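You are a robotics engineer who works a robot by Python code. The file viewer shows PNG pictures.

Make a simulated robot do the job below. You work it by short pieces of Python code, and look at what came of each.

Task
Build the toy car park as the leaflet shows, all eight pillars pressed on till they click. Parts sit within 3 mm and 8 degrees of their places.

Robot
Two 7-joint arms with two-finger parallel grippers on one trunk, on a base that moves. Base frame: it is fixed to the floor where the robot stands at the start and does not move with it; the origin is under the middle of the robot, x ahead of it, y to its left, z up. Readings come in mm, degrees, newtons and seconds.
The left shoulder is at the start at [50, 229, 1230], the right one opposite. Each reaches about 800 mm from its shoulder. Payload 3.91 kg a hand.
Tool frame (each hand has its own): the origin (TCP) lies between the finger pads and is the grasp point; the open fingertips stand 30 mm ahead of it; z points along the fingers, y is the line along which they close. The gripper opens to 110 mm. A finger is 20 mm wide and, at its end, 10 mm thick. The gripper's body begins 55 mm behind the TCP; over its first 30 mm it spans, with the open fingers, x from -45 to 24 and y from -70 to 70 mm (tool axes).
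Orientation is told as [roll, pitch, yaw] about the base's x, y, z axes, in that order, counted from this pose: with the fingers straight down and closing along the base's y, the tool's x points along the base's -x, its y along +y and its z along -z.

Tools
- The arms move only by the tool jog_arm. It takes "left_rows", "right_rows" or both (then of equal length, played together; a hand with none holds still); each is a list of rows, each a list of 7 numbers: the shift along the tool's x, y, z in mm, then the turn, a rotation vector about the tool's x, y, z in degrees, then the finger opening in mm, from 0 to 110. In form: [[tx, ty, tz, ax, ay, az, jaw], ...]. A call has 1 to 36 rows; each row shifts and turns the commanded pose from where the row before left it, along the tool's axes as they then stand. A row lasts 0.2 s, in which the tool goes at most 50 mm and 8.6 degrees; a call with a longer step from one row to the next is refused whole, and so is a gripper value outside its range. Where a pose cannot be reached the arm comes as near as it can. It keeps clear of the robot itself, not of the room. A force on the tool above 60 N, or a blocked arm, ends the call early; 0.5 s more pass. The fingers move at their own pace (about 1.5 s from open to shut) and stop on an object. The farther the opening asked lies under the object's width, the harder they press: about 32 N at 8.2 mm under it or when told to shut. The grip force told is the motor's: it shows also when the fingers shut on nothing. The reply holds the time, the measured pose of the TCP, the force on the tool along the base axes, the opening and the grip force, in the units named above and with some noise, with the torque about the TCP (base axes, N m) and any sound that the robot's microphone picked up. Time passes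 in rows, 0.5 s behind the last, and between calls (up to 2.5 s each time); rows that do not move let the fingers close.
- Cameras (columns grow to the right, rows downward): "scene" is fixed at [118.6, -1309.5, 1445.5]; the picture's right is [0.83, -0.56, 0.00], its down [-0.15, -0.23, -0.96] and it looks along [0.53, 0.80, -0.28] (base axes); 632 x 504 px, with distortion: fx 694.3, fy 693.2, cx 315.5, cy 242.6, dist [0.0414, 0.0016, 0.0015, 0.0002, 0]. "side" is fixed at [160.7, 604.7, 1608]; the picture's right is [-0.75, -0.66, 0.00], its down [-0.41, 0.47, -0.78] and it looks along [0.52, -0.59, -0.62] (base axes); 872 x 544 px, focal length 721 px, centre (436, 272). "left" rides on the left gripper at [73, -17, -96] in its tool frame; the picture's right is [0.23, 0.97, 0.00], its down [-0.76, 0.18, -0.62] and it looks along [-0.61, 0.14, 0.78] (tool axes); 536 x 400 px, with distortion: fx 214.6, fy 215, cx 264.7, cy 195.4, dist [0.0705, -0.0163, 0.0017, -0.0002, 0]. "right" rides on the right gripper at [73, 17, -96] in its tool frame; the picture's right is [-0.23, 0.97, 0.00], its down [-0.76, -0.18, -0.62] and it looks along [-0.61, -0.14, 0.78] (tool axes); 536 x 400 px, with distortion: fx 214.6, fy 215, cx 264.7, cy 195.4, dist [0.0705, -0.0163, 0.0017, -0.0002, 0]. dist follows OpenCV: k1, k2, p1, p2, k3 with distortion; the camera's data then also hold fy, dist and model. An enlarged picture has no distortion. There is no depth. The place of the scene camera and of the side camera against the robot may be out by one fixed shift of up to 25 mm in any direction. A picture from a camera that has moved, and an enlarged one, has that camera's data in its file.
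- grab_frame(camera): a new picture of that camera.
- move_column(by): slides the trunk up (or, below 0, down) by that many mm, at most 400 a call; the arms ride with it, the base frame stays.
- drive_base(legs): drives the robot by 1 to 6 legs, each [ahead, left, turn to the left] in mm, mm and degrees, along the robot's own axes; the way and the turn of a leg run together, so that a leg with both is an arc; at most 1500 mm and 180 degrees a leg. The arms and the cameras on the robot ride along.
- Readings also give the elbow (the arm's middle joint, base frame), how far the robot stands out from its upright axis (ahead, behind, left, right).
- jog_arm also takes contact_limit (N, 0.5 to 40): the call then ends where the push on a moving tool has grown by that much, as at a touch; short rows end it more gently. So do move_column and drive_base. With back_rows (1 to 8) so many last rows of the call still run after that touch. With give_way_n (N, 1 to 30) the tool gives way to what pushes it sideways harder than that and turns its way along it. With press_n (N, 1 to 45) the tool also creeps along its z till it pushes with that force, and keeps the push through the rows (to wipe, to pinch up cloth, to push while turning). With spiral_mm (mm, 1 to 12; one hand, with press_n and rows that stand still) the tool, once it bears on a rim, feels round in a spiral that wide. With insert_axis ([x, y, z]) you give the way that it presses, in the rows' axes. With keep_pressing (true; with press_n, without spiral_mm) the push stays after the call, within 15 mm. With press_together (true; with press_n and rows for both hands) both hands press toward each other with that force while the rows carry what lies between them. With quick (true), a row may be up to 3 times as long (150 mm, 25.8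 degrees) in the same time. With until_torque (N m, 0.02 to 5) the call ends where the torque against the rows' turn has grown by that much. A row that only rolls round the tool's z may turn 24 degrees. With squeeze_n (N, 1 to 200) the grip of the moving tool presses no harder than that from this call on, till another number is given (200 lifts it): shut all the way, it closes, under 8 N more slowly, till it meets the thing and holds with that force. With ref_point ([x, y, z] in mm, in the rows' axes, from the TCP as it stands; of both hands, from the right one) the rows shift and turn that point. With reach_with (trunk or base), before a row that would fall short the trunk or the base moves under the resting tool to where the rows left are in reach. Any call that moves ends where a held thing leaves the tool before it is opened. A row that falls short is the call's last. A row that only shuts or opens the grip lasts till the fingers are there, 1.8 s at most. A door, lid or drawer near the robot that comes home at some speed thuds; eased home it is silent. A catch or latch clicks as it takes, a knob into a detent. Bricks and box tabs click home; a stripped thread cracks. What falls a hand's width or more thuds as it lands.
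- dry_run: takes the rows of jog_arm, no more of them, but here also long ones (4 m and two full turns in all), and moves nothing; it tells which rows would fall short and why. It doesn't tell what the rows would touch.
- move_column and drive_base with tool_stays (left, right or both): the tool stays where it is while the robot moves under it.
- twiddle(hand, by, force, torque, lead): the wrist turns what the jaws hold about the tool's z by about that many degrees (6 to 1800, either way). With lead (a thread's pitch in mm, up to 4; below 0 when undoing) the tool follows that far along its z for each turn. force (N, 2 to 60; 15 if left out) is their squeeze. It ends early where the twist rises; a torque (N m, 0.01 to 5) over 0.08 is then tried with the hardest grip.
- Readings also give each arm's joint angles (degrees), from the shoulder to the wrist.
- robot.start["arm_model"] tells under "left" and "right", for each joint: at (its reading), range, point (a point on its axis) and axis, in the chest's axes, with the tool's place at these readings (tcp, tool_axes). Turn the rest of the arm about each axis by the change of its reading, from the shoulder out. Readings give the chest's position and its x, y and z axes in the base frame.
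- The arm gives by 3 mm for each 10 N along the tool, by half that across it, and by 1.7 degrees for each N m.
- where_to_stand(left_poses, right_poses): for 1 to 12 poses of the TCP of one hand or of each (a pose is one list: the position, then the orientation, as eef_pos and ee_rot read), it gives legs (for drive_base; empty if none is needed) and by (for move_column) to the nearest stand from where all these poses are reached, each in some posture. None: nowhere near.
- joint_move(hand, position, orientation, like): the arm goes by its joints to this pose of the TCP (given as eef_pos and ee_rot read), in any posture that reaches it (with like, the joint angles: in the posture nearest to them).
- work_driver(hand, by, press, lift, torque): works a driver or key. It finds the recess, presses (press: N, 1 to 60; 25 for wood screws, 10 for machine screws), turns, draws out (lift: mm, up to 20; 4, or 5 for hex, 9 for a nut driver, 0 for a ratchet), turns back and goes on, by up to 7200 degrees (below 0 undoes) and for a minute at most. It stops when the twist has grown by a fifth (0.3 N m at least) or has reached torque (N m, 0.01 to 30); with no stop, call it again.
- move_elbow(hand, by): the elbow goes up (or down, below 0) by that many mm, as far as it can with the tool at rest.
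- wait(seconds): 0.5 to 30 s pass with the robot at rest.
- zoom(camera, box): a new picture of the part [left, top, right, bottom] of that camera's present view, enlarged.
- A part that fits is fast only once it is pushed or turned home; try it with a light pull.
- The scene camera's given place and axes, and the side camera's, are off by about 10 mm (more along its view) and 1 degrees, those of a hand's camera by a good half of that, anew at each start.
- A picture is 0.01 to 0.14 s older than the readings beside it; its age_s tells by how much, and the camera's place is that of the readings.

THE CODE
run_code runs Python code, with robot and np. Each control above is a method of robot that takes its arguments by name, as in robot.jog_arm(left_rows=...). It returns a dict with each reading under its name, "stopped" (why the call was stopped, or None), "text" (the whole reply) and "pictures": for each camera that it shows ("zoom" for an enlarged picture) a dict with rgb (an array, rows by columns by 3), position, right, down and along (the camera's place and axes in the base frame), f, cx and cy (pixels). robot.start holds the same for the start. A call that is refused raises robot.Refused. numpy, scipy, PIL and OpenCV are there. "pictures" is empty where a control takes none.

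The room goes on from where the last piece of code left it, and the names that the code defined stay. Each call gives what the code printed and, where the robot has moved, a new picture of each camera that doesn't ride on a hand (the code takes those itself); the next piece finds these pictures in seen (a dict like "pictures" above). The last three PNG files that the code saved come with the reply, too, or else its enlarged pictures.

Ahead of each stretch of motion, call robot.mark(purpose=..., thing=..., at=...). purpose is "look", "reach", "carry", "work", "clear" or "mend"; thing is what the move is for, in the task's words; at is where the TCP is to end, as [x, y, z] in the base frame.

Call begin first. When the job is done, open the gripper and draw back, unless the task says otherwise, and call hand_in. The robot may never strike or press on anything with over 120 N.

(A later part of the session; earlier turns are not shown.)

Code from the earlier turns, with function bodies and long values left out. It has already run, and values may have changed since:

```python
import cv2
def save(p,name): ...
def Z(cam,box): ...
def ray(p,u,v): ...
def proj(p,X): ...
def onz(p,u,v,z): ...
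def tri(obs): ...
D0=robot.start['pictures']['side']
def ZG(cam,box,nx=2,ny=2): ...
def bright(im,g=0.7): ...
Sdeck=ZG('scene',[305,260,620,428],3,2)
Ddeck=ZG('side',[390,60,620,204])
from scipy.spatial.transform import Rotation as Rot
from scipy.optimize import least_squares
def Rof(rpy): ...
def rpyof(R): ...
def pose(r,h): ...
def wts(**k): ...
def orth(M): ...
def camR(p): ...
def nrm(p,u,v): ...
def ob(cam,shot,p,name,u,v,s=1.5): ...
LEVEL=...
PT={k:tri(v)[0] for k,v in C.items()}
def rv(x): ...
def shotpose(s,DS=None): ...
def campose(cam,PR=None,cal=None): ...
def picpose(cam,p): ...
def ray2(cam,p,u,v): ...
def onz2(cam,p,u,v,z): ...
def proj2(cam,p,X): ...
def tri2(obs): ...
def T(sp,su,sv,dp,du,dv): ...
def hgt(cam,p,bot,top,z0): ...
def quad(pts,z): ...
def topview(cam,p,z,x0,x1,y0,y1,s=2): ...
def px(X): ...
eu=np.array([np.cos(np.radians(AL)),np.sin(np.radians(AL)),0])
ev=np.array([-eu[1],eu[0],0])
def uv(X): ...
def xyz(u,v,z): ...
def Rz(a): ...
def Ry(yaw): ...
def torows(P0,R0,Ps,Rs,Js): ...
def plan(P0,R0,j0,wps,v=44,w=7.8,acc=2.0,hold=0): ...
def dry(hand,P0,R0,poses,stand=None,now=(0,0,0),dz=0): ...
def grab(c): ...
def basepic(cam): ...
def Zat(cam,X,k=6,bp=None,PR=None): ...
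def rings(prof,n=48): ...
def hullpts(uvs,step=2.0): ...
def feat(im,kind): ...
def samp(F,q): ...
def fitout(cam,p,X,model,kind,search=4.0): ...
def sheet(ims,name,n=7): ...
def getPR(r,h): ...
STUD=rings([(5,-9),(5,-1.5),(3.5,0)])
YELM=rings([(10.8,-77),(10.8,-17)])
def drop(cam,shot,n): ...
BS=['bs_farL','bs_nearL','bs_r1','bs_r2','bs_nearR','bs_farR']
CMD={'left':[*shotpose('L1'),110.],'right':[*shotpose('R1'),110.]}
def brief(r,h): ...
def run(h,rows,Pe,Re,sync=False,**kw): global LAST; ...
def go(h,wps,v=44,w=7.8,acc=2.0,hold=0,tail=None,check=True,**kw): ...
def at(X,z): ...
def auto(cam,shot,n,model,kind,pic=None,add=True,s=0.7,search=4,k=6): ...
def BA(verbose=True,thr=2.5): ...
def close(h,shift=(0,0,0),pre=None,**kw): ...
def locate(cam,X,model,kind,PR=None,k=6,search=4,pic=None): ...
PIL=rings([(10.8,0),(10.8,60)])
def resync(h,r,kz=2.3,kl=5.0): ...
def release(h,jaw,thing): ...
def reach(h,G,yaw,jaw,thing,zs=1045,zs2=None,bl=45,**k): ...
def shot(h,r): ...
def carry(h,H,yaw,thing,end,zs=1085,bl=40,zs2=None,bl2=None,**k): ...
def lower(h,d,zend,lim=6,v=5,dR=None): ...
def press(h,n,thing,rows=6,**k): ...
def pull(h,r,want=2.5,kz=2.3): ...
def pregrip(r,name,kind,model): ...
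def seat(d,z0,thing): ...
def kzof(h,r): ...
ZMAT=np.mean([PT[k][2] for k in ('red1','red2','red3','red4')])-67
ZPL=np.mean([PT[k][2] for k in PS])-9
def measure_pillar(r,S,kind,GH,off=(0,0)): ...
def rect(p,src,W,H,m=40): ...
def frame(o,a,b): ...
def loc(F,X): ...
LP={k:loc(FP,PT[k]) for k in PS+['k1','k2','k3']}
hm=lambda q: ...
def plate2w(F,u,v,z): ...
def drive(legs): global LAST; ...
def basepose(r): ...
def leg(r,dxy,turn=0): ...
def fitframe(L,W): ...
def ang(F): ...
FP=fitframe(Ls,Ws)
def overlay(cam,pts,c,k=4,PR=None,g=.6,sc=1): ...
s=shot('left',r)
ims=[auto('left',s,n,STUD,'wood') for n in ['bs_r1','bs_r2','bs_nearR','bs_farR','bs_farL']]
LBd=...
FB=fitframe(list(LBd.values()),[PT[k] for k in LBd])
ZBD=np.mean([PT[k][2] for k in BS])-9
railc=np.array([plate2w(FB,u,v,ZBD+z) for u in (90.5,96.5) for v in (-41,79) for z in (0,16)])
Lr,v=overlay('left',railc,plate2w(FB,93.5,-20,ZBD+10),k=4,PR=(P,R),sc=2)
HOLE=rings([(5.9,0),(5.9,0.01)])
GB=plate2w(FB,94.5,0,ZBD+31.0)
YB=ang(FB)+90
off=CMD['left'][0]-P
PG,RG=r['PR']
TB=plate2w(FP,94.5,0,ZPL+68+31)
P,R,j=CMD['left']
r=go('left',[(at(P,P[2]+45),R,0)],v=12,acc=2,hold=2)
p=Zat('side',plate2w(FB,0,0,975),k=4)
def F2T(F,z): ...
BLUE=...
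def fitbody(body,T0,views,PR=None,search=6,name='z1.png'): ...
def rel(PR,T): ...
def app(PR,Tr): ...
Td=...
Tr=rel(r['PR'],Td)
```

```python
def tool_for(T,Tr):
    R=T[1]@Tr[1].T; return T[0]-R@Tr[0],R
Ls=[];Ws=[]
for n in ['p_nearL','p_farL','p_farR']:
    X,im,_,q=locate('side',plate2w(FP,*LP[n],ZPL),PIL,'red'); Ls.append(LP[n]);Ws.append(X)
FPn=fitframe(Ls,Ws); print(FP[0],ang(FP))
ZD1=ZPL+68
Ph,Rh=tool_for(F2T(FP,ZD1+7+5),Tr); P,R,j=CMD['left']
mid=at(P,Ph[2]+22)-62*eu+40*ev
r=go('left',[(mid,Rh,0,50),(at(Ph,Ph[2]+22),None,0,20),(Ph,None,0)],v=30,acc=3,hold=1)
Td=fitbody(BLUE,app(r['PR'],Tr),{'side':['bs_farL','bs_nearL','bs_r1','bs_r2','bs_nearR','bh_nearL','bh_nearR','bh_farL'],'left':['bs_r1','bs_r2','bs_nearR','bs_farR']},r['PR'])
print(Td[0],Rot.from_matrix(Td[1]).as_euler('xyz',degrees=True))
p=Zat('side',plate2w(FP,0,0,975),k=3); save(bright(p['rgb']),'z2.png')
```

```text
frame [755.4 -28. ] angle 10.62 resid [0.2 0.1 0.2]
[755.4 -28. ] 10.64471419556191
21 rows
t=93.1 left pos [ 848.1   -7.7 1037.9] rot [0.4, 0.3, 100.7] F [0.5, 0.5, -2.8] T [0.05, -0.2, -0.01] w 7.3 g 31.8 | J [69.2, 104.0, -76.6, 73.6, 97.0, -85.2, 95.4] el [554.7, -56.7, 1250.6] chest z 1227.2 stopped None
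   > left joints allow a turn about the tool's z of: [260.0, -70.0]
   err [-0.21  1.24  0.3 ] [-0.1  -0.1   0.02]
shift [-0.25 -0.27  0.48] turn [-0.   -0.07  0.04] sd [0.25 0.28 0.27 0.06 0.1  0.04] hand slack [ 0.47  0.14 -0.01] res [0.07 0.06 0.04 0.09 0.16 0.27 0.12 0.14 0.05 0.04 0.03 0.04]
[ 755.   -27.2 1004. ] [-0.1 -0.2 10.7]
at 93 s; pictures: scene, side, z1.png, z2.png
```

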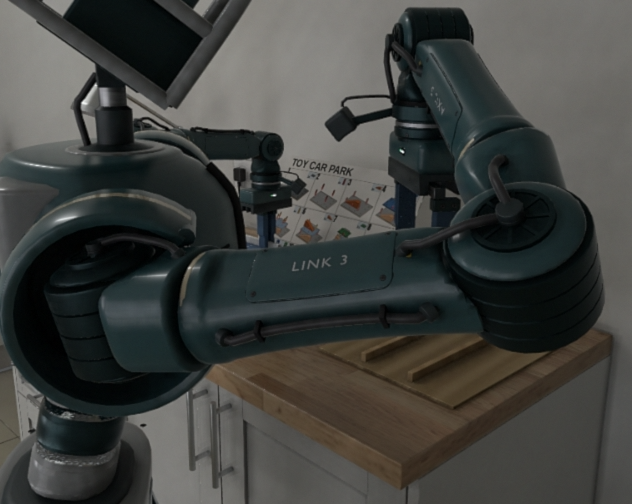

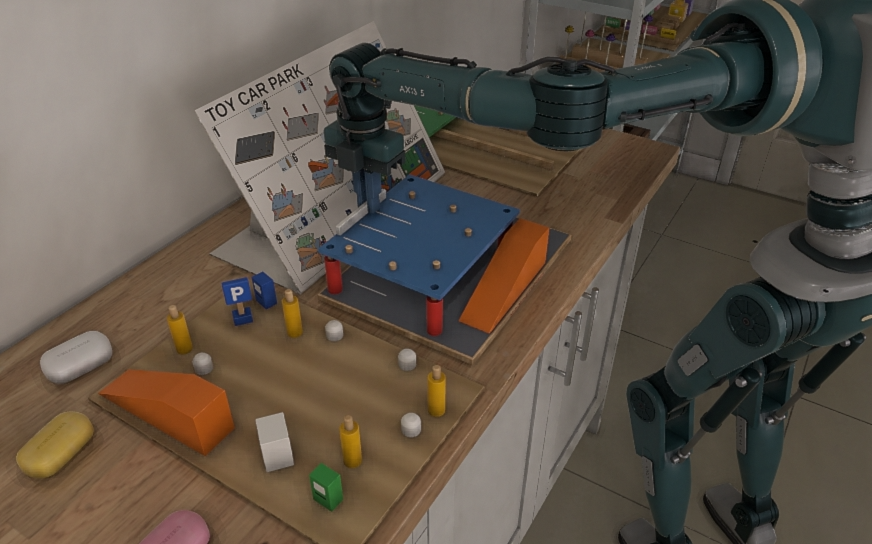

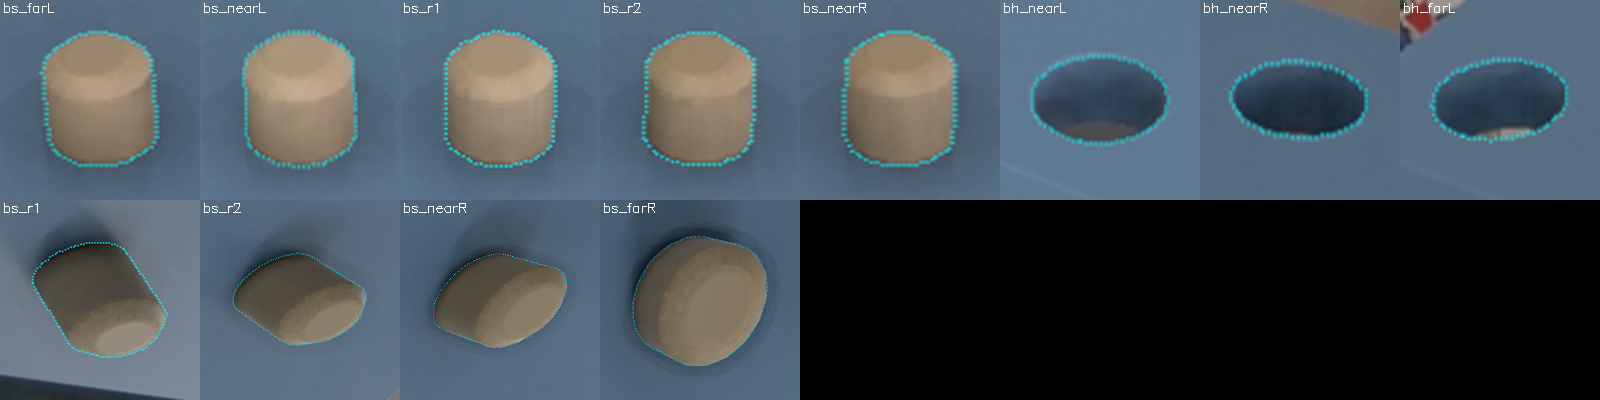

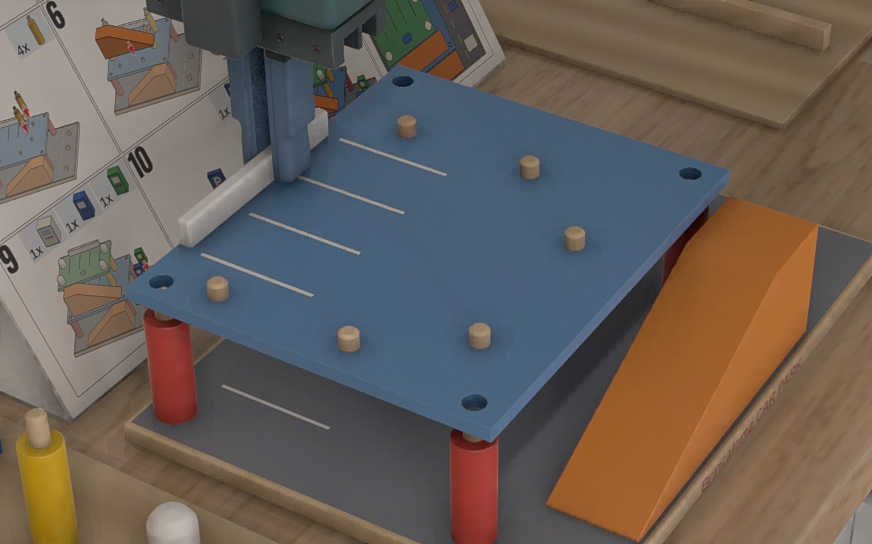

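```python
Tr=rel(r['PR'],Td); P,R,j=CMD['left']; zend=P[2]-(Td[0][2]-ZD1)-1.8
r=lower('left',np.array([0.3,-0.6,0]),zend,lim=6,v=2)
Td=fitbody(BLUE,app(r['PR'],Tr),{'side':['bs_farL','bs_nearL','bs_r1','bs_r2','bs_nearR','bs_farR'],'left':['bs_r1','bs_r2','bs_nearR','bs_farR']},r['PR'],name=None)
print(Td[0],Rot.from_matrix(Td[1]).as_euler('xyz',degrees=True),ZD1)
p=Zat('side',plate2w(FP,0,0,975),k=3); save(bright(p['rgb']),'z2.png')
```

```text
10 rows
t=95.3 left pos [ 849.2   -7.8 1023.8] rot [0.5, 0.2, 100.6] F [-0.1, -0.5, -0.4] T [0.02, -0.12, -0.02] w 7.3 g 32.3 | J [68.4, 103.5, -78.4, 73.3, 97.7, -83.0, 95.3] el [552.1, -54.4, 1249.1] chest z 1227.3 stopped None
   > left joints allow a turn about the tool's z of: [260.0, -70.0]
   err [-0.15  2.38  1.94] [-0.02  0.03 -0.06]
shift [ 0.08 -0.96  0.29] turn [ 0.01  0.08 -0.  ] sd [0.35 0.38 0.36 0.06 0.08 0.05] hand slack [ 0.38  1.07 -0.16] res [0.03 0.01 0.01 0.03 0.04 0.03 0.03 0.04 0.02 0.02]
[755.4 -27.4 991.7] [-0.   0.  10.6] 991.3388378917139
at 95 s; pictures: scene, side, z2.png
```

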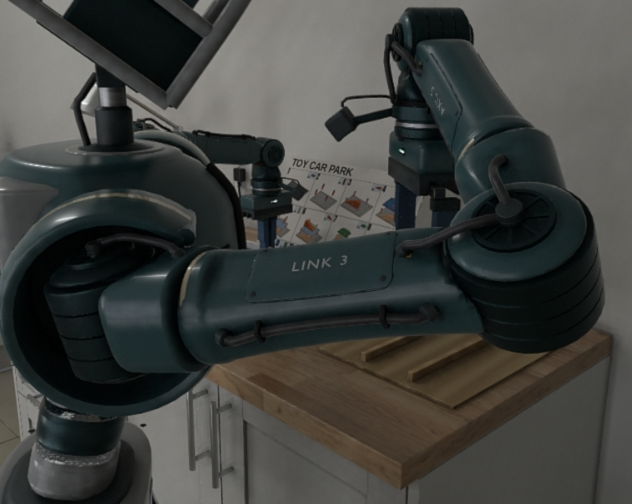

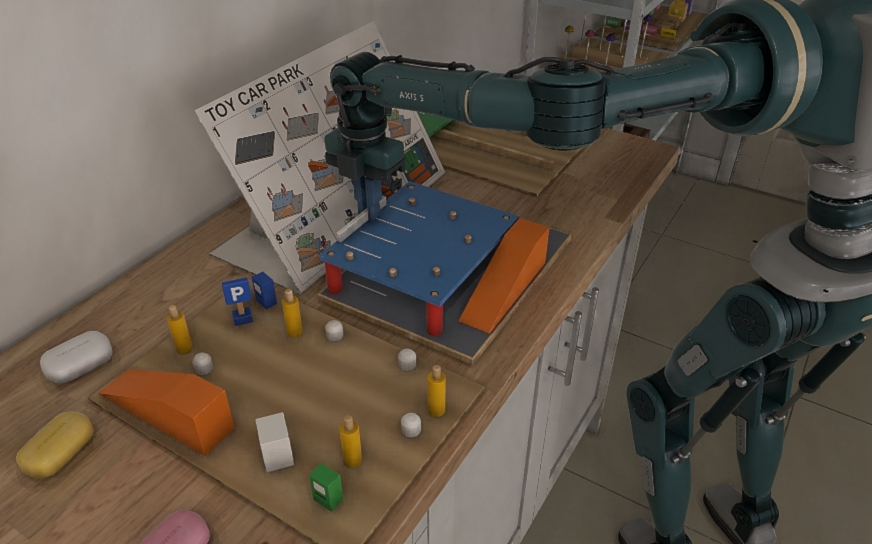

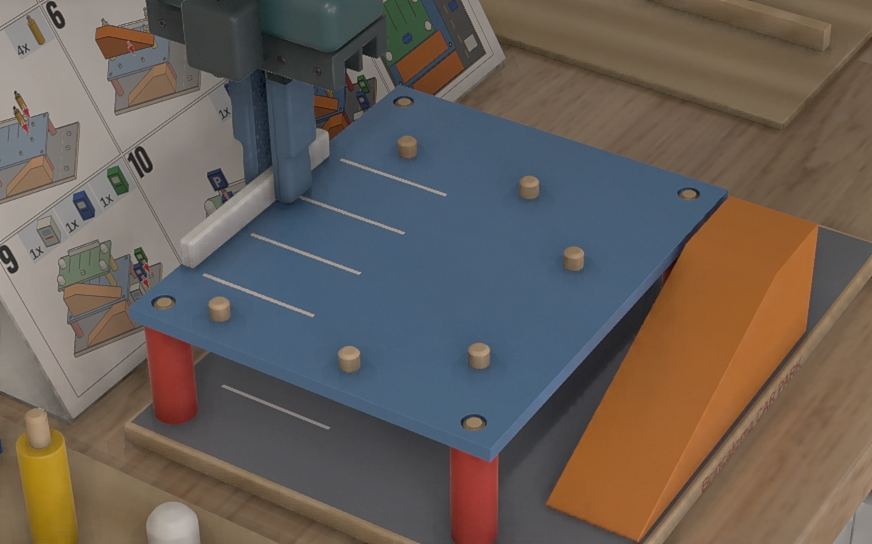

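```python
CMD['left'][0]=r['PR'][0]-[0,0,0.5]
r=release('left',26,'blue deck'); CMD['left'][0]=r['PR'][0]
P,R,j=CMD['left']; robot.mark(purpose='clear',thing='blue deck',at=(at(P,1085)-25*eu).tolist())
r=go('left',[(at(P,1060),R,26,12),(at(P,1085)-25*eu,Ry(75),42)])
b,hd=basepose(r); stA=xyz(175,-44,0)[:2]
robot.mark(purpose='reach',thing='yellow pillar',at=at(PT['yel4'],ZMAT+46).tolist())
lg=leg(r,stA-b); print(lg)
r=robot.drive_base(legs=[lg],tool_stays='left'); LAST=r; brief(r,'left'); print(r['robot x, y, heading'],r['chest position'])
for h in ('left','right'): CMD[h]=[*getPR(r,h),CMD[h][2]]
r['PR']=tuple(CMD['left'][:2])
```

```text
t=96.1 left pos [ 849.    -9.7 1021.9] rot [0.5, 0.1, 100.6] F [0.5, 0.0, -1.0] T [0.0, -0.02, -0.01] w 25.5 g 0.1 | J [68.4, 103.5, -78.5, 73.3, 97.7, -82.8, 95.4] el [552.1, -54.4, 1249.1] chest z 1227.2 stopped None
   > left_mean force: [-0.31, 0.19, -0.15]
   > right_mean force: [-0.25, -0.13, -0.11]
   > left joints allow a turn about the tool's z of: [260.0, -70.0]
   err [ 0.37 -1.31 -0.78] [ 0.03  0.08 -0.05]
7 rows
t=98.3 left pos [ 822.   -13.6 1084.9] rot [-0.1, 0.0, 74.7] F [1.1, 0.0, 0.5] T [-0.03, -0.03, 0.02] w 41.9 g 0.0 | J [75.4, 108.8, -73.8, 80.3, 94.2, -93.1, 71.8] el [523.4, -49.7, 1255.5] chest z 1231.3 stopped None
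   > left joints allow a turn about the tool's z of: [240.0, -100.0]
   err [-0.97 -0.67  0.2 ] [-0.01 -0.06 -0.34]
[-355.8965559215387, 417.32651501794334, 0.0]
t=109.6 left pos [ 823.1  -15.4 1086. ] rot [0.0, 0.0, 74.7] F [0.4, 0.5, 0.5] T [-0.03, 0.01, 0.0] w 41.9 g 0.1 | J [85.0, 34.4, -70.1, 64.7, 78.7, -103.5, 127.8] el [633.2, 208.0, 1209.5] chest z 1224.7 stopped None
[182.7, -7.2, -24.9] [180.1, -10.5, 1224.7]
at 110 s; pictures: scene, side
```

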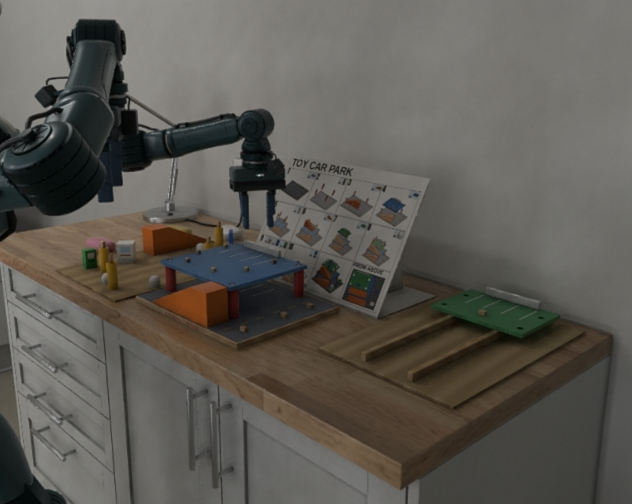

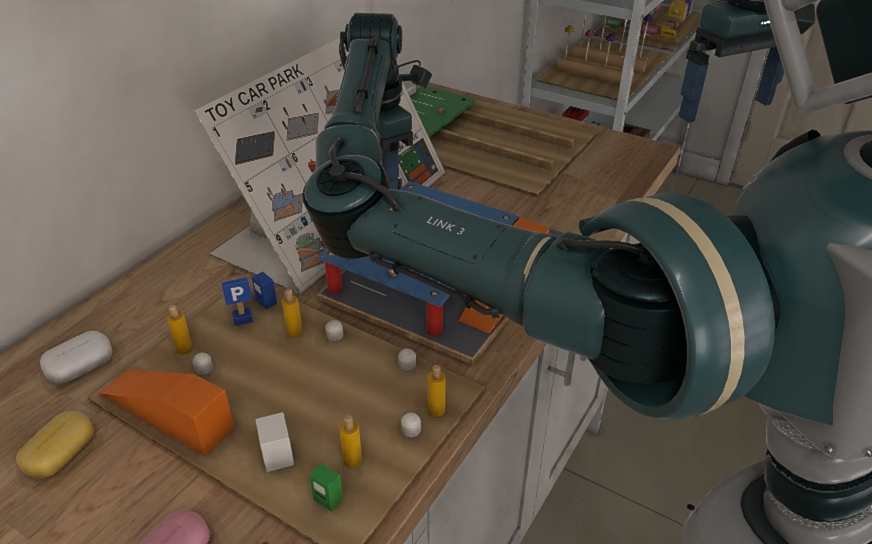

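```python
Td=fitbody(BLUE,F2T(FP,ZD1),{'scene':['bs_nearL','bs_r1','bs_r2','bs_nearR'],'left':['bs_r1','bs_nearL','bs_farR','bs_nearR']},r['PR'],name='z2.png')
print(Td[0],Rot.from_matrix(Td[1]).as_euler('xyz',degrees=True))
FD=(Td[0][:2].copy(),Td[1][:2,0].copy(),Td[1][:2,1].copy())
GH=46.5
G=at(PT['yel4'],ZMAT+GH); P,R,j=CMD['left']
robot.mark(purpose='reach',thing='yellow pillar',at=G.tolist())
r=go('left',[(at(G,1068),Ry(20),42,45),(G,None,None)])
e=pregrip(r,'yel4','yel',YELM)
```

```text
shift [ 0.17  0.71 -0.01] turn [0.03 0.12 0.06] sd [0.27 0.56 0.25 0.08 0.18 0.08] hand slack [-0.21 -0.   -0.15] res [0.1  0.05 0.04 0.1  0.13 0.03 0.46 5.81]
[755.6 -27.3 991.3] [ 0.1  0.1 10.7]
12 rows
t=112.5 left pos [888.5 312.9 962.4] rot [0.0, 0.2, 19.9] F [0.1, -0.1, 1.0] T [-0.01, 0.01, 0.01] w 41.9 g 0.1 | J [72.2, 57.2, -70.2, 40.1, 80.4, -85.8, 26.5] el [589.3, 323.8, 1177.0] chest z 1226.6 stopped None
   > left joints allow a turn about the tool's z of: [200.0, -140.0]
   err [0.85 0.97 0.43] [-0.1   0.09 -0.15]
[888.8 311.8 914.9] [888.  311.2 991.8] (0.01, 0.46) tool [ 0.1 -0.3 46.9]
left L11 yel4 [0.  0.6] 0.01 0.47
at 112 s; pictures: scene, side, z2.png, z1.png
```

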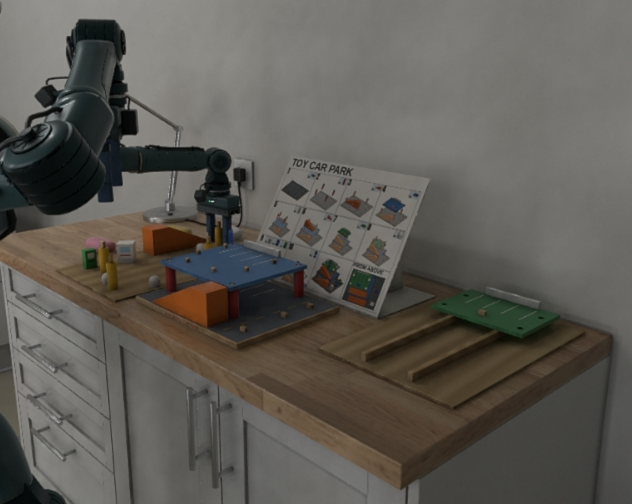

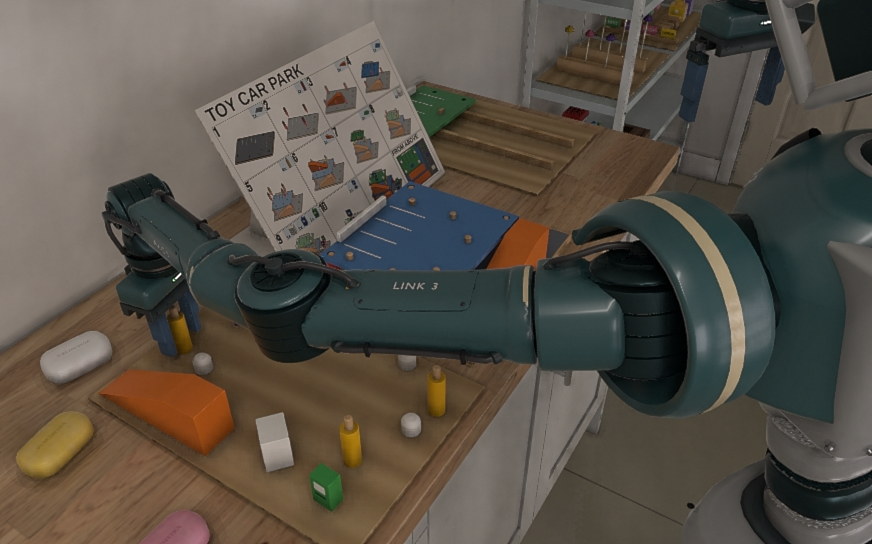

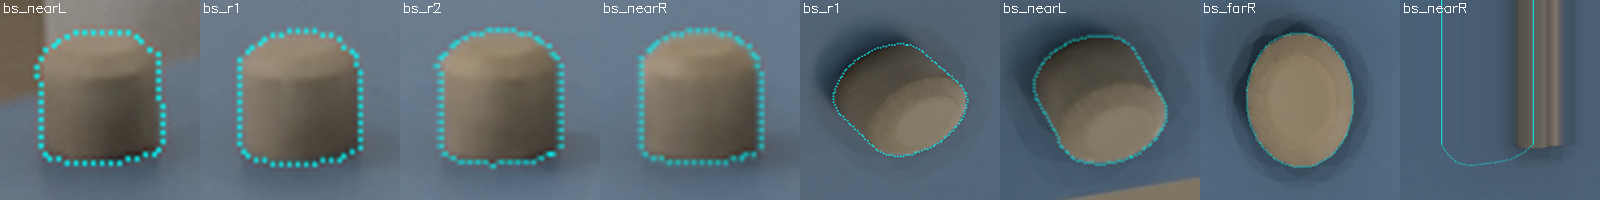

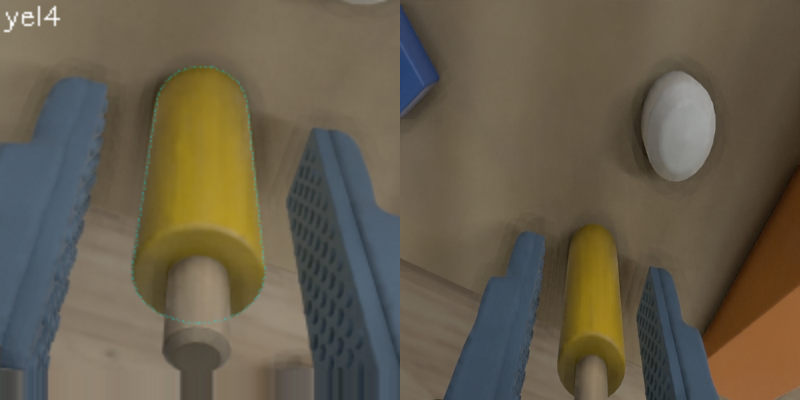

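```python
GH=46.9
r=close('left')
S=plate2w(FD,*LBd['bs_farR'],ZD1+9)
r=carry('left',at(S,S[2]+38+GH),0,'yellow pillar',at(S,ZD1+GH),zs=1100,bl=50,zs2=1100,bl2=15)
d=measure_pillar(r,S,'yel',GH)
```

```text
t=113.2 left pos [888.5 313.  962.4] rot [0.0, 0.2, 19.9] F [-0.1, -0.3, 0.0] T [-0.03, 0.03, 0.0] w 20.7 g 31.9 | J [72.2, 57.2, -70.2, 40.2, 80.4, -85.8, 26.6] el [587.4, 330.1, 1175.0] chest z 1226.6 stopped None
   > left_mean force: [0.04, -0.13, 0.07]
   > right_mean force: [-0.12, 0.04, -0.35]
   > left joints allow a turn about the tool's z of: [200.0, -140.0]
   err [0.87 1.07 0.45] [-0.1   0.08 -0.15]
14 rows
t=116.5 left pos [ 822.5  -79.7 1085.7] rot [0.2, 0.0, 0.3] F [0.3, -0.6, 0.4] T [0.0, 0.02, -0.01] w 20.7 g 31.9 | J [87.6, 22.8, -72.7, 52.8, 78.1, -101.7, 53.7] el [632.6, 146.7, 1217.2] chest z 1225.4 stopped None
   > left joints allow a turn about the tool's z of: [220.0, -120.0]
   err [-0.38 -0.79  0.32] [ 0.18 -0.03  0.26]
base [ 822.5  -79.7 1038.7] (-0.36, 0.88) in tool [ 0.6  0.5 46.9] stud [ 823.3  -80.6 1000.3] (0.04, 0.22) map [ 823.5  -79.6 1000.3] scene base [ 824.5  -76.2 1038.7] (0.26, 0.68)
d [ 0.4 -0.6 -0. ]
at 116 s; pictures: scene, side, z1.png
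```

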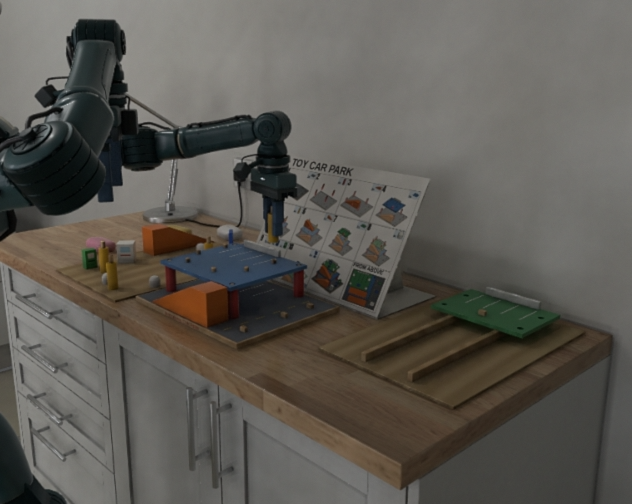

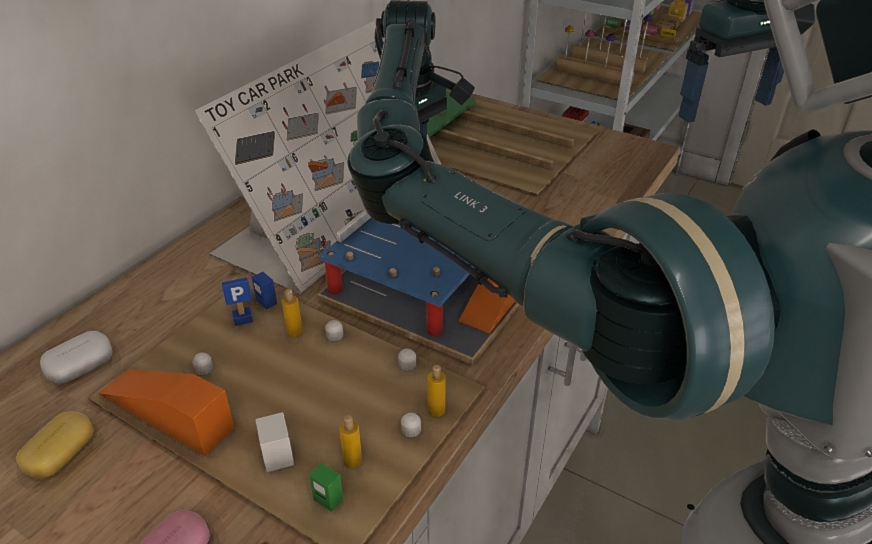

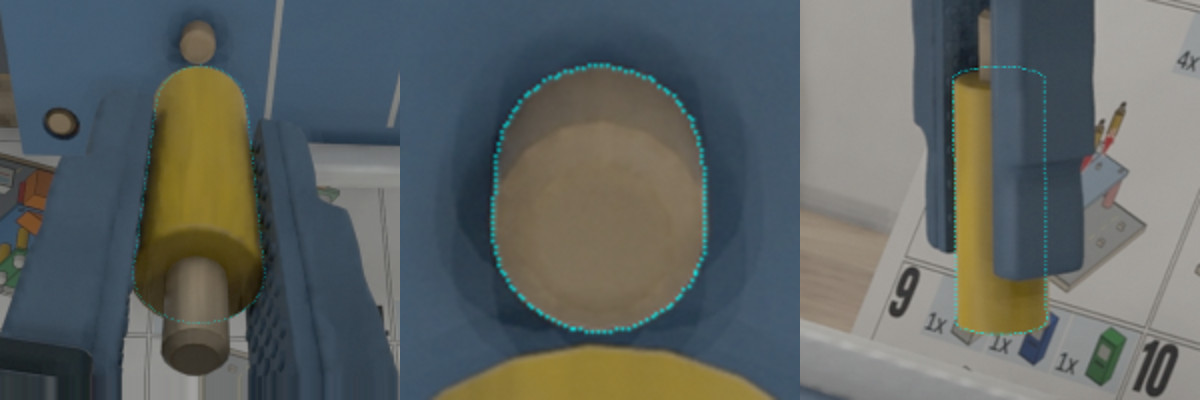

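```python
def seat(d,z0,thing,r0,want=1.3,kz=2.15):
    d=d+0.55*(r0['PR'][0]-CMD['left'][0])*[1,1,0]; print('d used',d)
    r=lower('left',d,z0+GH-0.5,lim=8); gap=r['PR'][0][2]-GH-z0; print('gap',gap); heard='heard' in r['text']
    if gap>4: print('NOT IN'); return r,False
    r=press('left',13,thing,rows=4); z1=r['PR'][0][2]; print('gap',z1-GH-z0)
    if not(heard or 'heard' in r['text']): print('NO CLICK'); return r,False
    r=pull('left',r,want=want,kz=kz); print('rise',r['PR'][0][2]-z1); resync('left',r,3); r['z1']=z1
    return r,r['left_mean force'][2]<-0.8
r,ok=seat(d,ZD1,'yellow pillar',r); print(ok)
```

```text
d used [ 0.2 -1.1  0. ]
12 rows
t=119.3 left pos [ 825.   -80.9 1038.5] rot [0.2, 0.1, 0.3] F [-1.1, 1.1, 0.7] T [0.02, 0.05, -0.02] w 20.7 g 31.8 | J [82.9, 22.9, -73.1, 52.9, 76.2, -97.5, 53.4] el [629.8, 144.2, 1195.7] chest z 1225.5 stopped None
   > left joints allow a turn about the tool's z of: [220.0, -120.0]
   err [ 1.53 -0.23  0.77] [0.25 0.12 0.24]
gap 0.26781051672116973
t=120.2 left pos [ 823.7  -80.  1038.5] rot [0.1, 0.0, 0.3] F [-1.7, 2.0, 12.0] T [0.06, 0.15, -0.03] w 20.7 g 32.0 | J [82.7, 23.0, -72.9, 52.9, 76.0, -97.3, 53.3] el [631.2, 143.9, 1192.6] chest z 1224.5 stopped None
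   > left_mean force: [-0.88, 1.33, 8.05]
   > right_mean force: [0.14, -0.02, 0.07]
   > left joints allow a turn about the tool's z of: [220.0, -120.0]
   > heard: snap
   err [0.57 0.67 0.45] [0.09 0.02 0.23]
gap -0.05301704799910567
t=121.5 left pos [ 824.   -80.3 1038.5] rot [0.1, 0.0, 0.2] F [1.0, -0.1, 2.0] T [-0.01, 0.05, -0.05] w 20.7 g 31.5 | J [82.7, 23.2, -72.8, 53.4, 76.0, -97.4, 53.5] el [632.0, 144.9, 1194.1] chest z 1225.8 stopped None
   > left_mean force: [0.48, 0.05, 1.99]
   > right_mean force: [0.13, -0.05, 0.4]
   > left joints allow a turn about the tool's z of: [220.0, -120.0]
   err [ 0.25 -0.31 -0.  ] [0.09 0.02 0.17]
rise -0.0032956262618881738
False
at 122 s; pictures: scene, side
```

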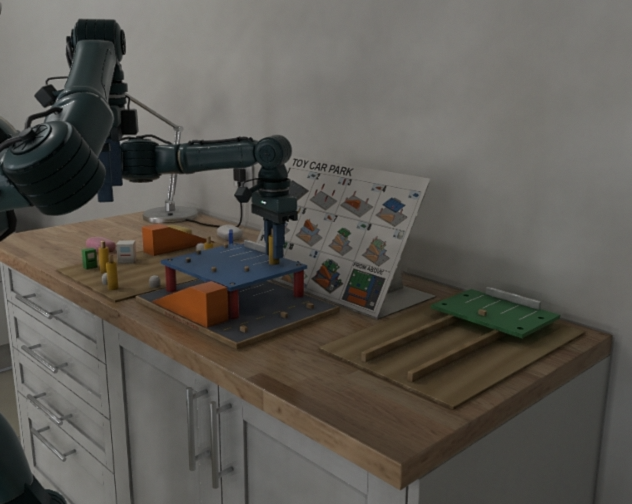

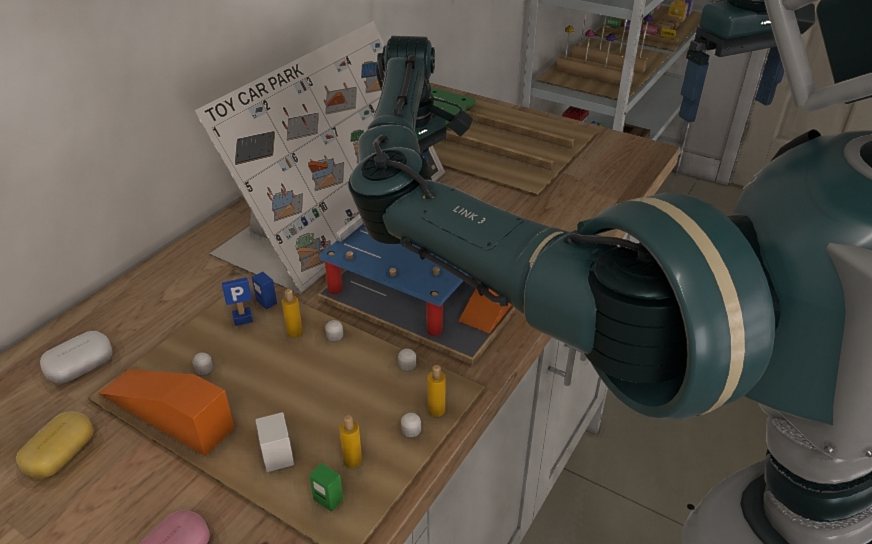

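```python
def more(r,dz):
    P,R,j=CMD['left']; z1=r['z1']
    r=run('left',[[0,0,-dz,0,0,0,0]]+[[0,0,0,0,0,0,0]]*3,r['PR'][0],R); resync('left',r,3); r['z1']=z1; print('rise',r['PR'][0][2]-z1); return r
r=more(r,1.9)
assert r['left_mean force'][2]<-0.8
def nextpillar(name,yaw,zs=1108):
    r=release('left',42,'yellow pillar'); CMD['left'][0]=r['PR'][0]
    G=at(PT[name],ZMAT+46.5); P,R,j=CMD['left']
    robot.mark(purpose='reach',thing='yellow pillar',at=G.tolist())
    r=go('left',[(at(P,zs+22),R,42,28),(at(G,1085),Ry(yaw),42,55),(G,None,None)])
    return r,pregrip(r,name,'yel',YELM)
r,e=nextpillar('yel3',10)
```

```text
t=122.4 left pos [ 824.   -80.3 1038.7] rot [0.1, 0.0, 0.3] F [0.4, -0.4, -1.0] T [-0.06, -0.01, -0.02] w 20.7 g 31.9 | J [82.7, 23.2, -72.7, 53.5, 75.9, -97.5, 53.6] el [632.0, 144.9, 1194.1] chest z 1225.8 stopped None
   > left_mean force: [-0.15, 0.07, -1.35]
   > right_mean force: [-0.18, 0.31, 0.18]
   > left joints allow a turn about the tool's z of: [220.0, -120.0]
   err [0.   0.02 0.21] [0.1  0.02 0.23]
rise 0.20240692777861113
t=123.2 left pos [ 824.   -80.2 1038.8] rot [0.1, 0.0, 0.3] F [-0.4, -0.1, -0.5] T [0.02, 0.01, 0.0] w 41.6 g 0.0 | J [82.7, 23.2, -72.7, 53.5, 75.9, -97.5, 53.5] el [632.0, 144.9, 1194.1] chest z 1225.8 stopped None
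   > left_mean force: [-0.02, 0.0, -0.49]
   > right_mean force: [-0.25, 0.0, -0.05]
   > left joints allow a turn about the tool's z of: [220.0, -120.0]
   err [ 0.03  0.06 -0.29] [0.1  0.02 0.23]
13 rows
t=126.3 left pos [800.8 189.1 960.2] rot [0.0, 0.3, 10.0] F [-1.4, 0.2, -0.3] T [-0.01, -0.06, 0.0] w 41.6 g 0.1 | J [65.8, 65.8, -70.1, 82.6, 80.9, -86.7, 50.5] el [562.2, 369.4, 1171.6] chest z 1225.3 stopped None
   > left joints allow a turn about the tool's z of: [220.0, -120.0]
   err [ 1.13 -0.4  -1.46] [-0.04  0.3   0.01]
[801.1 188.8 914.9] [800.3 189.  991.9] (-0.12, 0.6) tool [ 0.1  0.2 45. ]
left L12 yel3 [-0.3  0.3] -0.07 0.6
at 126 s; pictures: scene, side, z1.png
```

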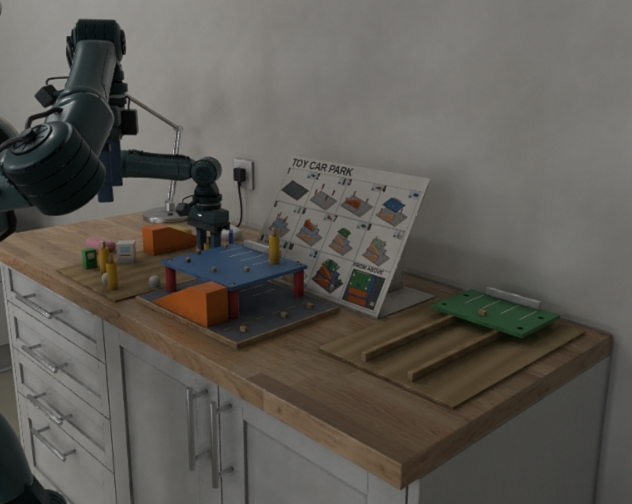

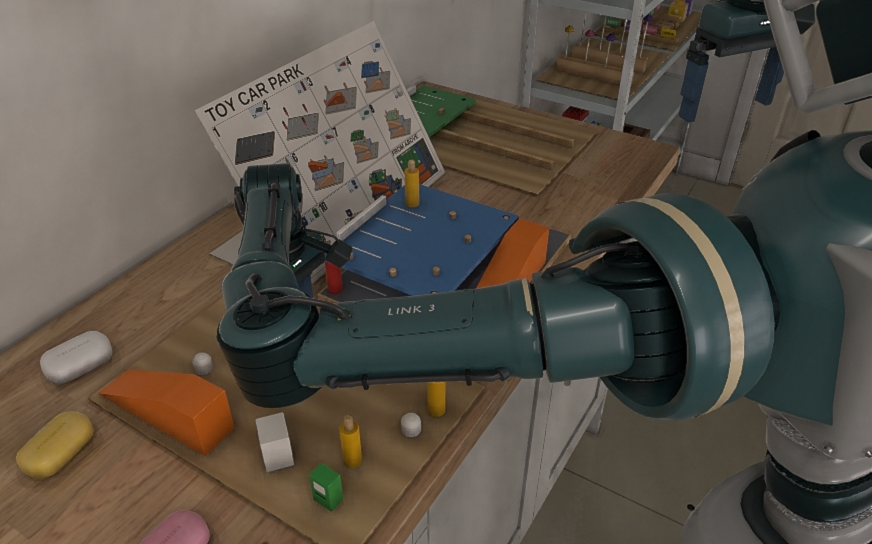

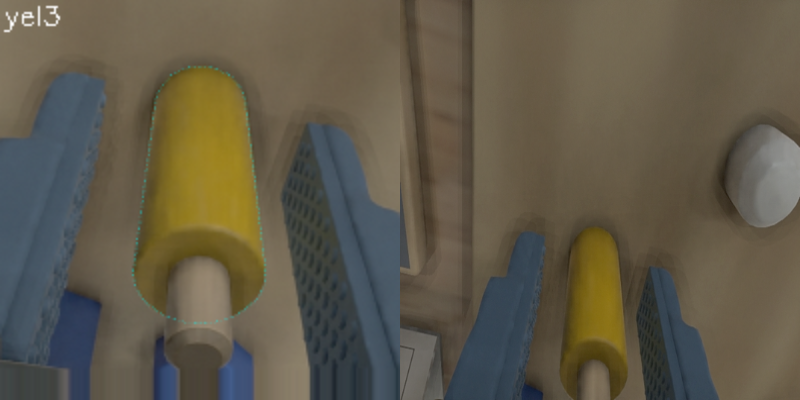

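```python
def bring(e,name,yaw):
    global GH,S
    GH=e[2]
    r=close('left',(e[0],e[1],0),32) if np.hypot(e[0],e[1])>0.6 else close('left')
    S=plate2w(FD,*LBd[name],ZD1+9)
    r=carry('left',at(S,S[2]+38+GH),yaw,'yellow pillar',at(S,ZD1+GH),zs=1098,bl=45,zs2=1098,bl2=15)
    return r,measure_pillar(r,S,'yel',GH)
r,d=bring(e,'bs_nearR',0)
```

```text
t=127.2 left pos [800.9 187.8 961.1] rot [-0.2, 0.1, 9.9] F [0.1, -0.7, 0.3] T [0.01, 0.01, 0.01] w 20.7 g 31.6 | J [65.7, 66.2, -70.0, 83.2, 80.9, -86.4, 50.7] el [561.4, 370.3, 1171.7] chest z 1225.3 stopped None
   > left_mean force: [0.08, -0.33, 0.33]
   > right_mean force: [0.13, -0.15, 0.02]
   > left joints allow a turn about the tool's z of: [220.0, -120.0]
   err [ 0.27 -0.49 -0.63] [-0.24 -0.02 -0.03]
12 rows
t=130.0 left pos [ 750.7  -93.6 1082.1] rot [0.2, 0.0, 0.1] F [0.4, -1.3, -0.7] T [-0.05, 0.0, 0.0] w 20.7 g 32.2 | J [86.6, 28.6, -74.8, 75.0, 83.5, -102.5, 70.4] el [631.8, 179.4, 1208.7] chest z 1223.3 stopped None
   > left joints allow a turn about the tool's z of: [240.0, -100.0]
   err [ 0.28  0.26 -1.17] [0.18 0.01 0.08]
base [ 750.2  -92.7 1037.2] (-0.65, 0.75) in tool [ 0.8  0.3 45. ] stud [ 751.2  -93.8 1000.3] (-0.0, 0.2) map [ 750.8  -93.4 1000.3] scene base [ 751.1  -93.1 1037.2] (0.12, 0.86)
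d [ 0.5 -1.  -0. ]
at 130 s; pictures: scene, side, z1.png
```

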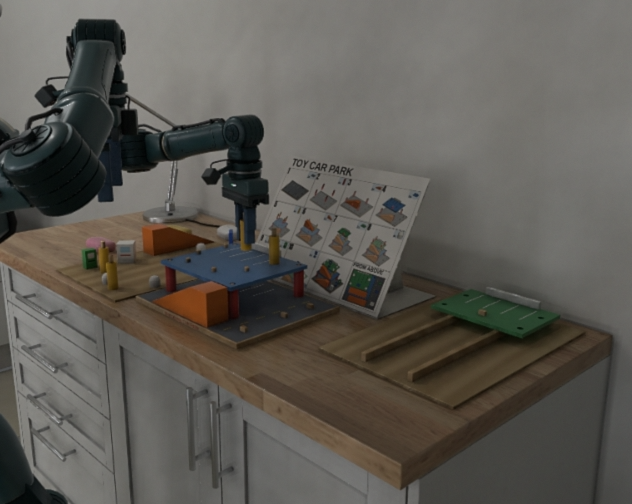

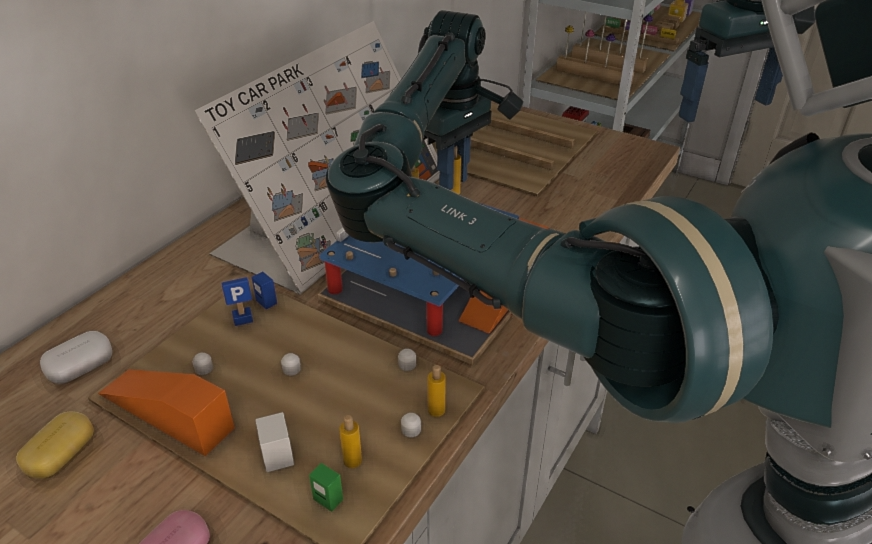

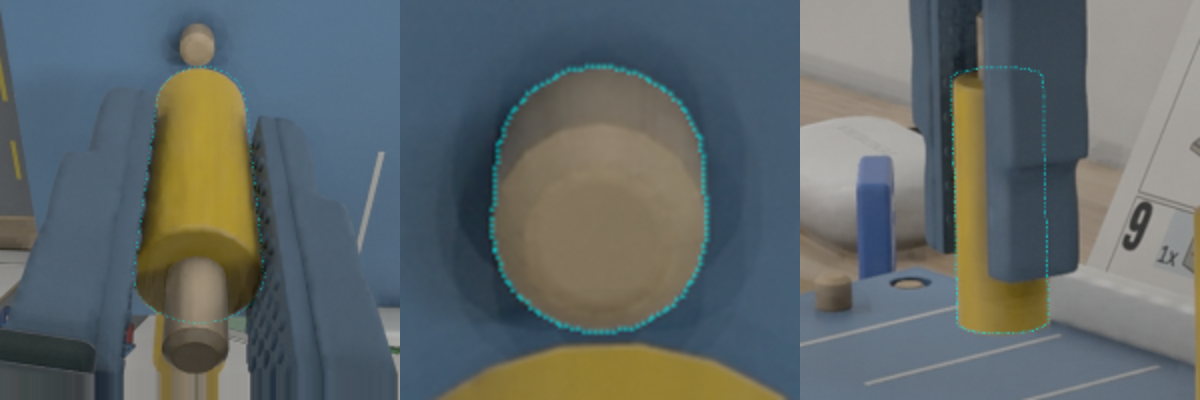

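```python
Dp2=ZG('side',[80,270,500,532]); save(bright(Dp2['rgb']),'z1.png')
save(bright(Z('scene',[60,200,270,340])['rgb']),'z2.png')
print(onz2('side',D0,291,363,928),onz2('side',D0,334,329,928))
```

```text
[746.8 238.1 928. ] [753.7 155.8 928. ]
at 130 s; pictures: z1.png, z2.png
```

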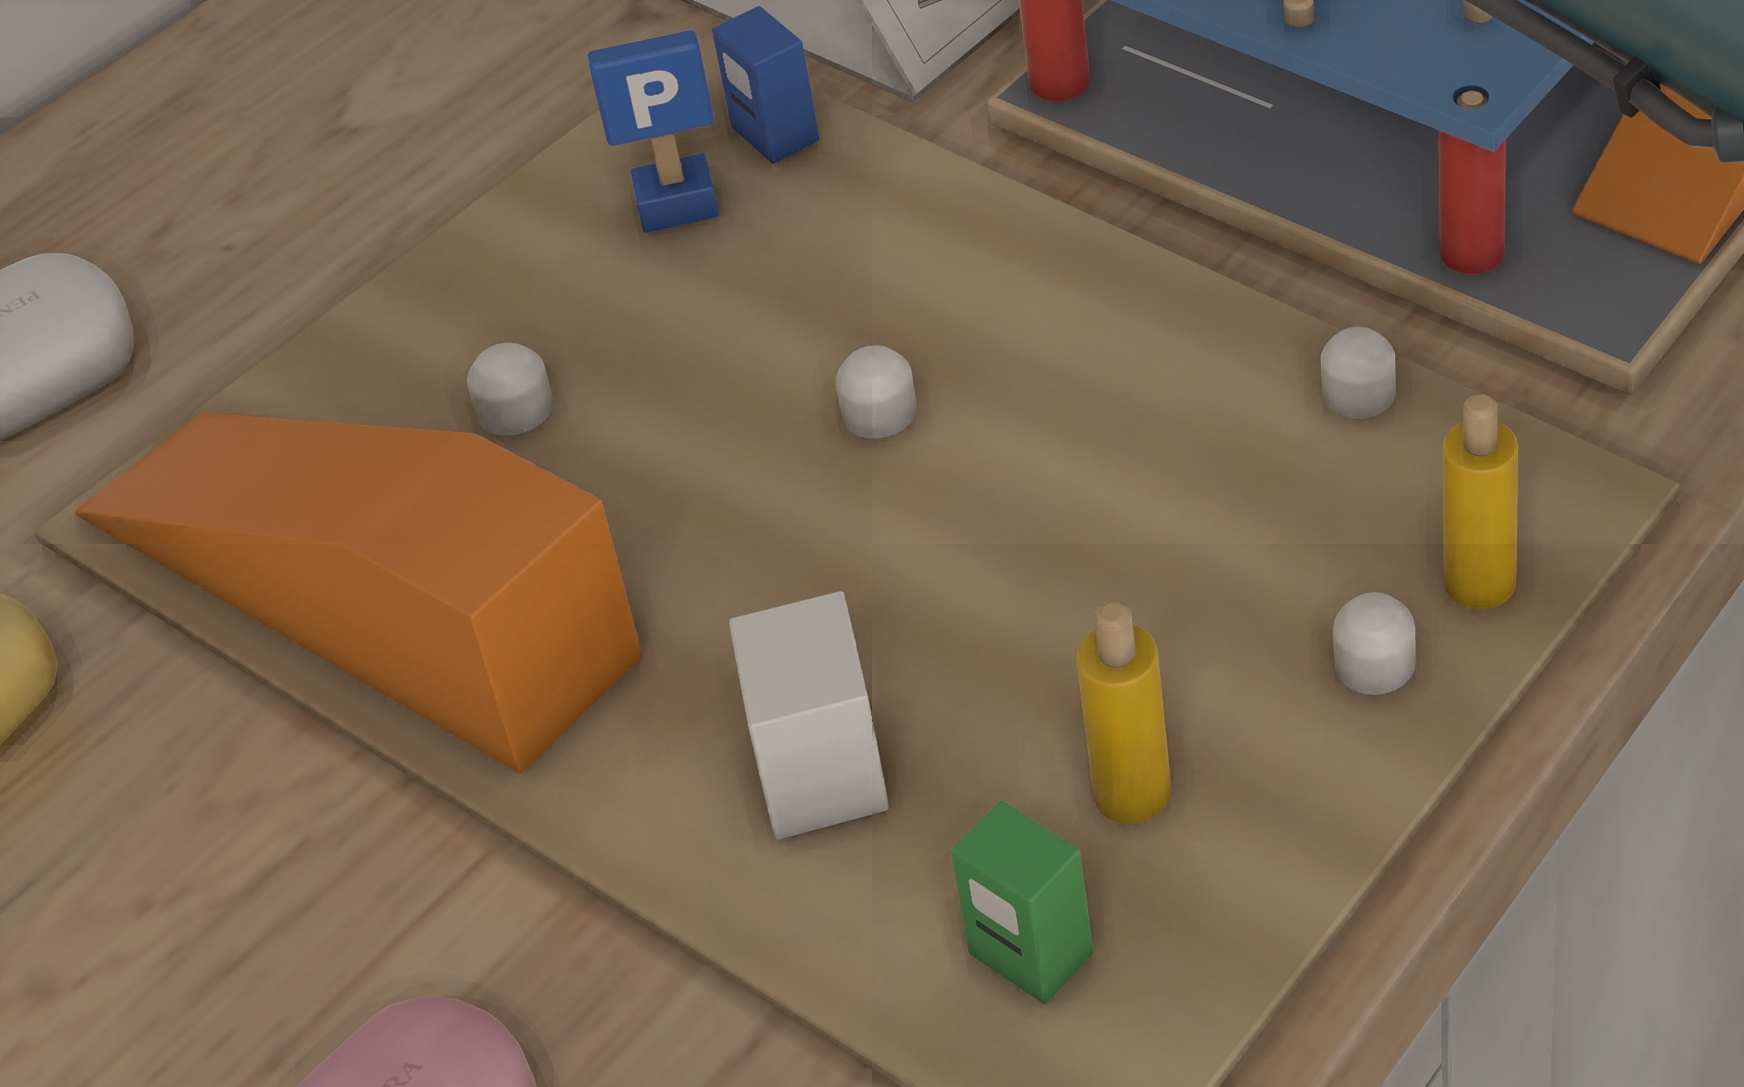

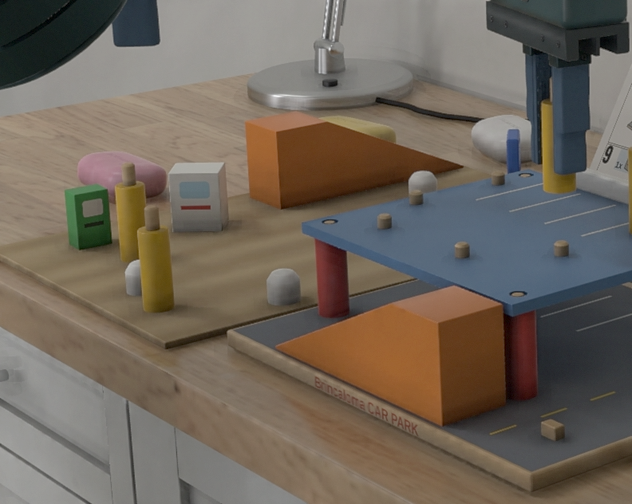

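```python
def pull(h,r,want=2.5,kz=2.3):
    P,R,j=CMD[h]; dz=((r[h+'_contact_force'][2]+13)/2+want)/kz
    return run(h,[[0,0,-dz*f,0,0,0,j] for f in (.45,.4,.15)]+[[0,0,0,0,0,0,j]]*3,r['PR'][0],R)
r,ok=seat(d,ZD1,'yellow pillar',r,kz=1.85); print(ok)
```

```text
d used [ 0.7 -0.8 -0. ]
12 rows
t=132.7 left pos [ 751.4  -94.1 1037.4] rot [0.0, -0.1, 0.1] F [-0.8, 0.1, 4.4] T [0.03, 0.02, -0.03] w 20.5 g 31.7 | J [82.0, 29.0, -75.8, 75.7, 80.6, -98.1, 70.2] el [631.5, 181.1, 1188.6] chest z 1223.3 stopped None
   > left joints allow a turn about the tool's z of: [240.0, -100.0]
   > heard: snap
   err [ 0.07 -0.2   1.61] [ 0.01 -0.04  0.09]
gap 1.1062261973349905
t=133.7 left pos [ 751.4  -94.1 1037.4] rot [-0.1, -0.1, 0.1] F [1.0, 0.2, 13.7] T [0.16, 0.14, -0.02] w 20.5 g 32.1 | J [81.9, 29.0, -75.8, 75.6, 80.4, -98.0, 70.2] el [634.2, 178.5, 1187.1] chest z 1222.7 stopped None
   > left_mean force: [0.15, 1.24, 10.33]
   > right_mean force: [-0.1, -0.2, 0.15]
   > left joints allow a turn about the tool's z of: [240.0, -100.0]
   err [ 0.06 -0.18  1.64] [-0.06 -0.06  0.1 ]
gap 1.1364658886029702
t=135.0 left pos [ 751.5  -94.1 1037.6] rot [0.0, 0.0, 0.1] F [-0.5, -0.1, -2.2] T [-0.06, -0.01, 0.02] w 20.5 g 31.7 | J [81.9, 29.0, -75.6, 75.8, 80.5, -98.3, 70.3] el [634.1, 180.3, 1188.7] chest z 1221.8 stopped None
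   > left_mean force: [-0.31, -0.04, -1.97]
   > right_mean force: [-0.02, 0.32, 0.08]
   > left joints allow a turn about the tool's z of: [240.0, -100.0]
   err [ 0.1  -0.01  0.18] [0.01 0.05 0.1 ]
rise 0.17866159180925933
True
at 135 s; pictures: scene, side
```

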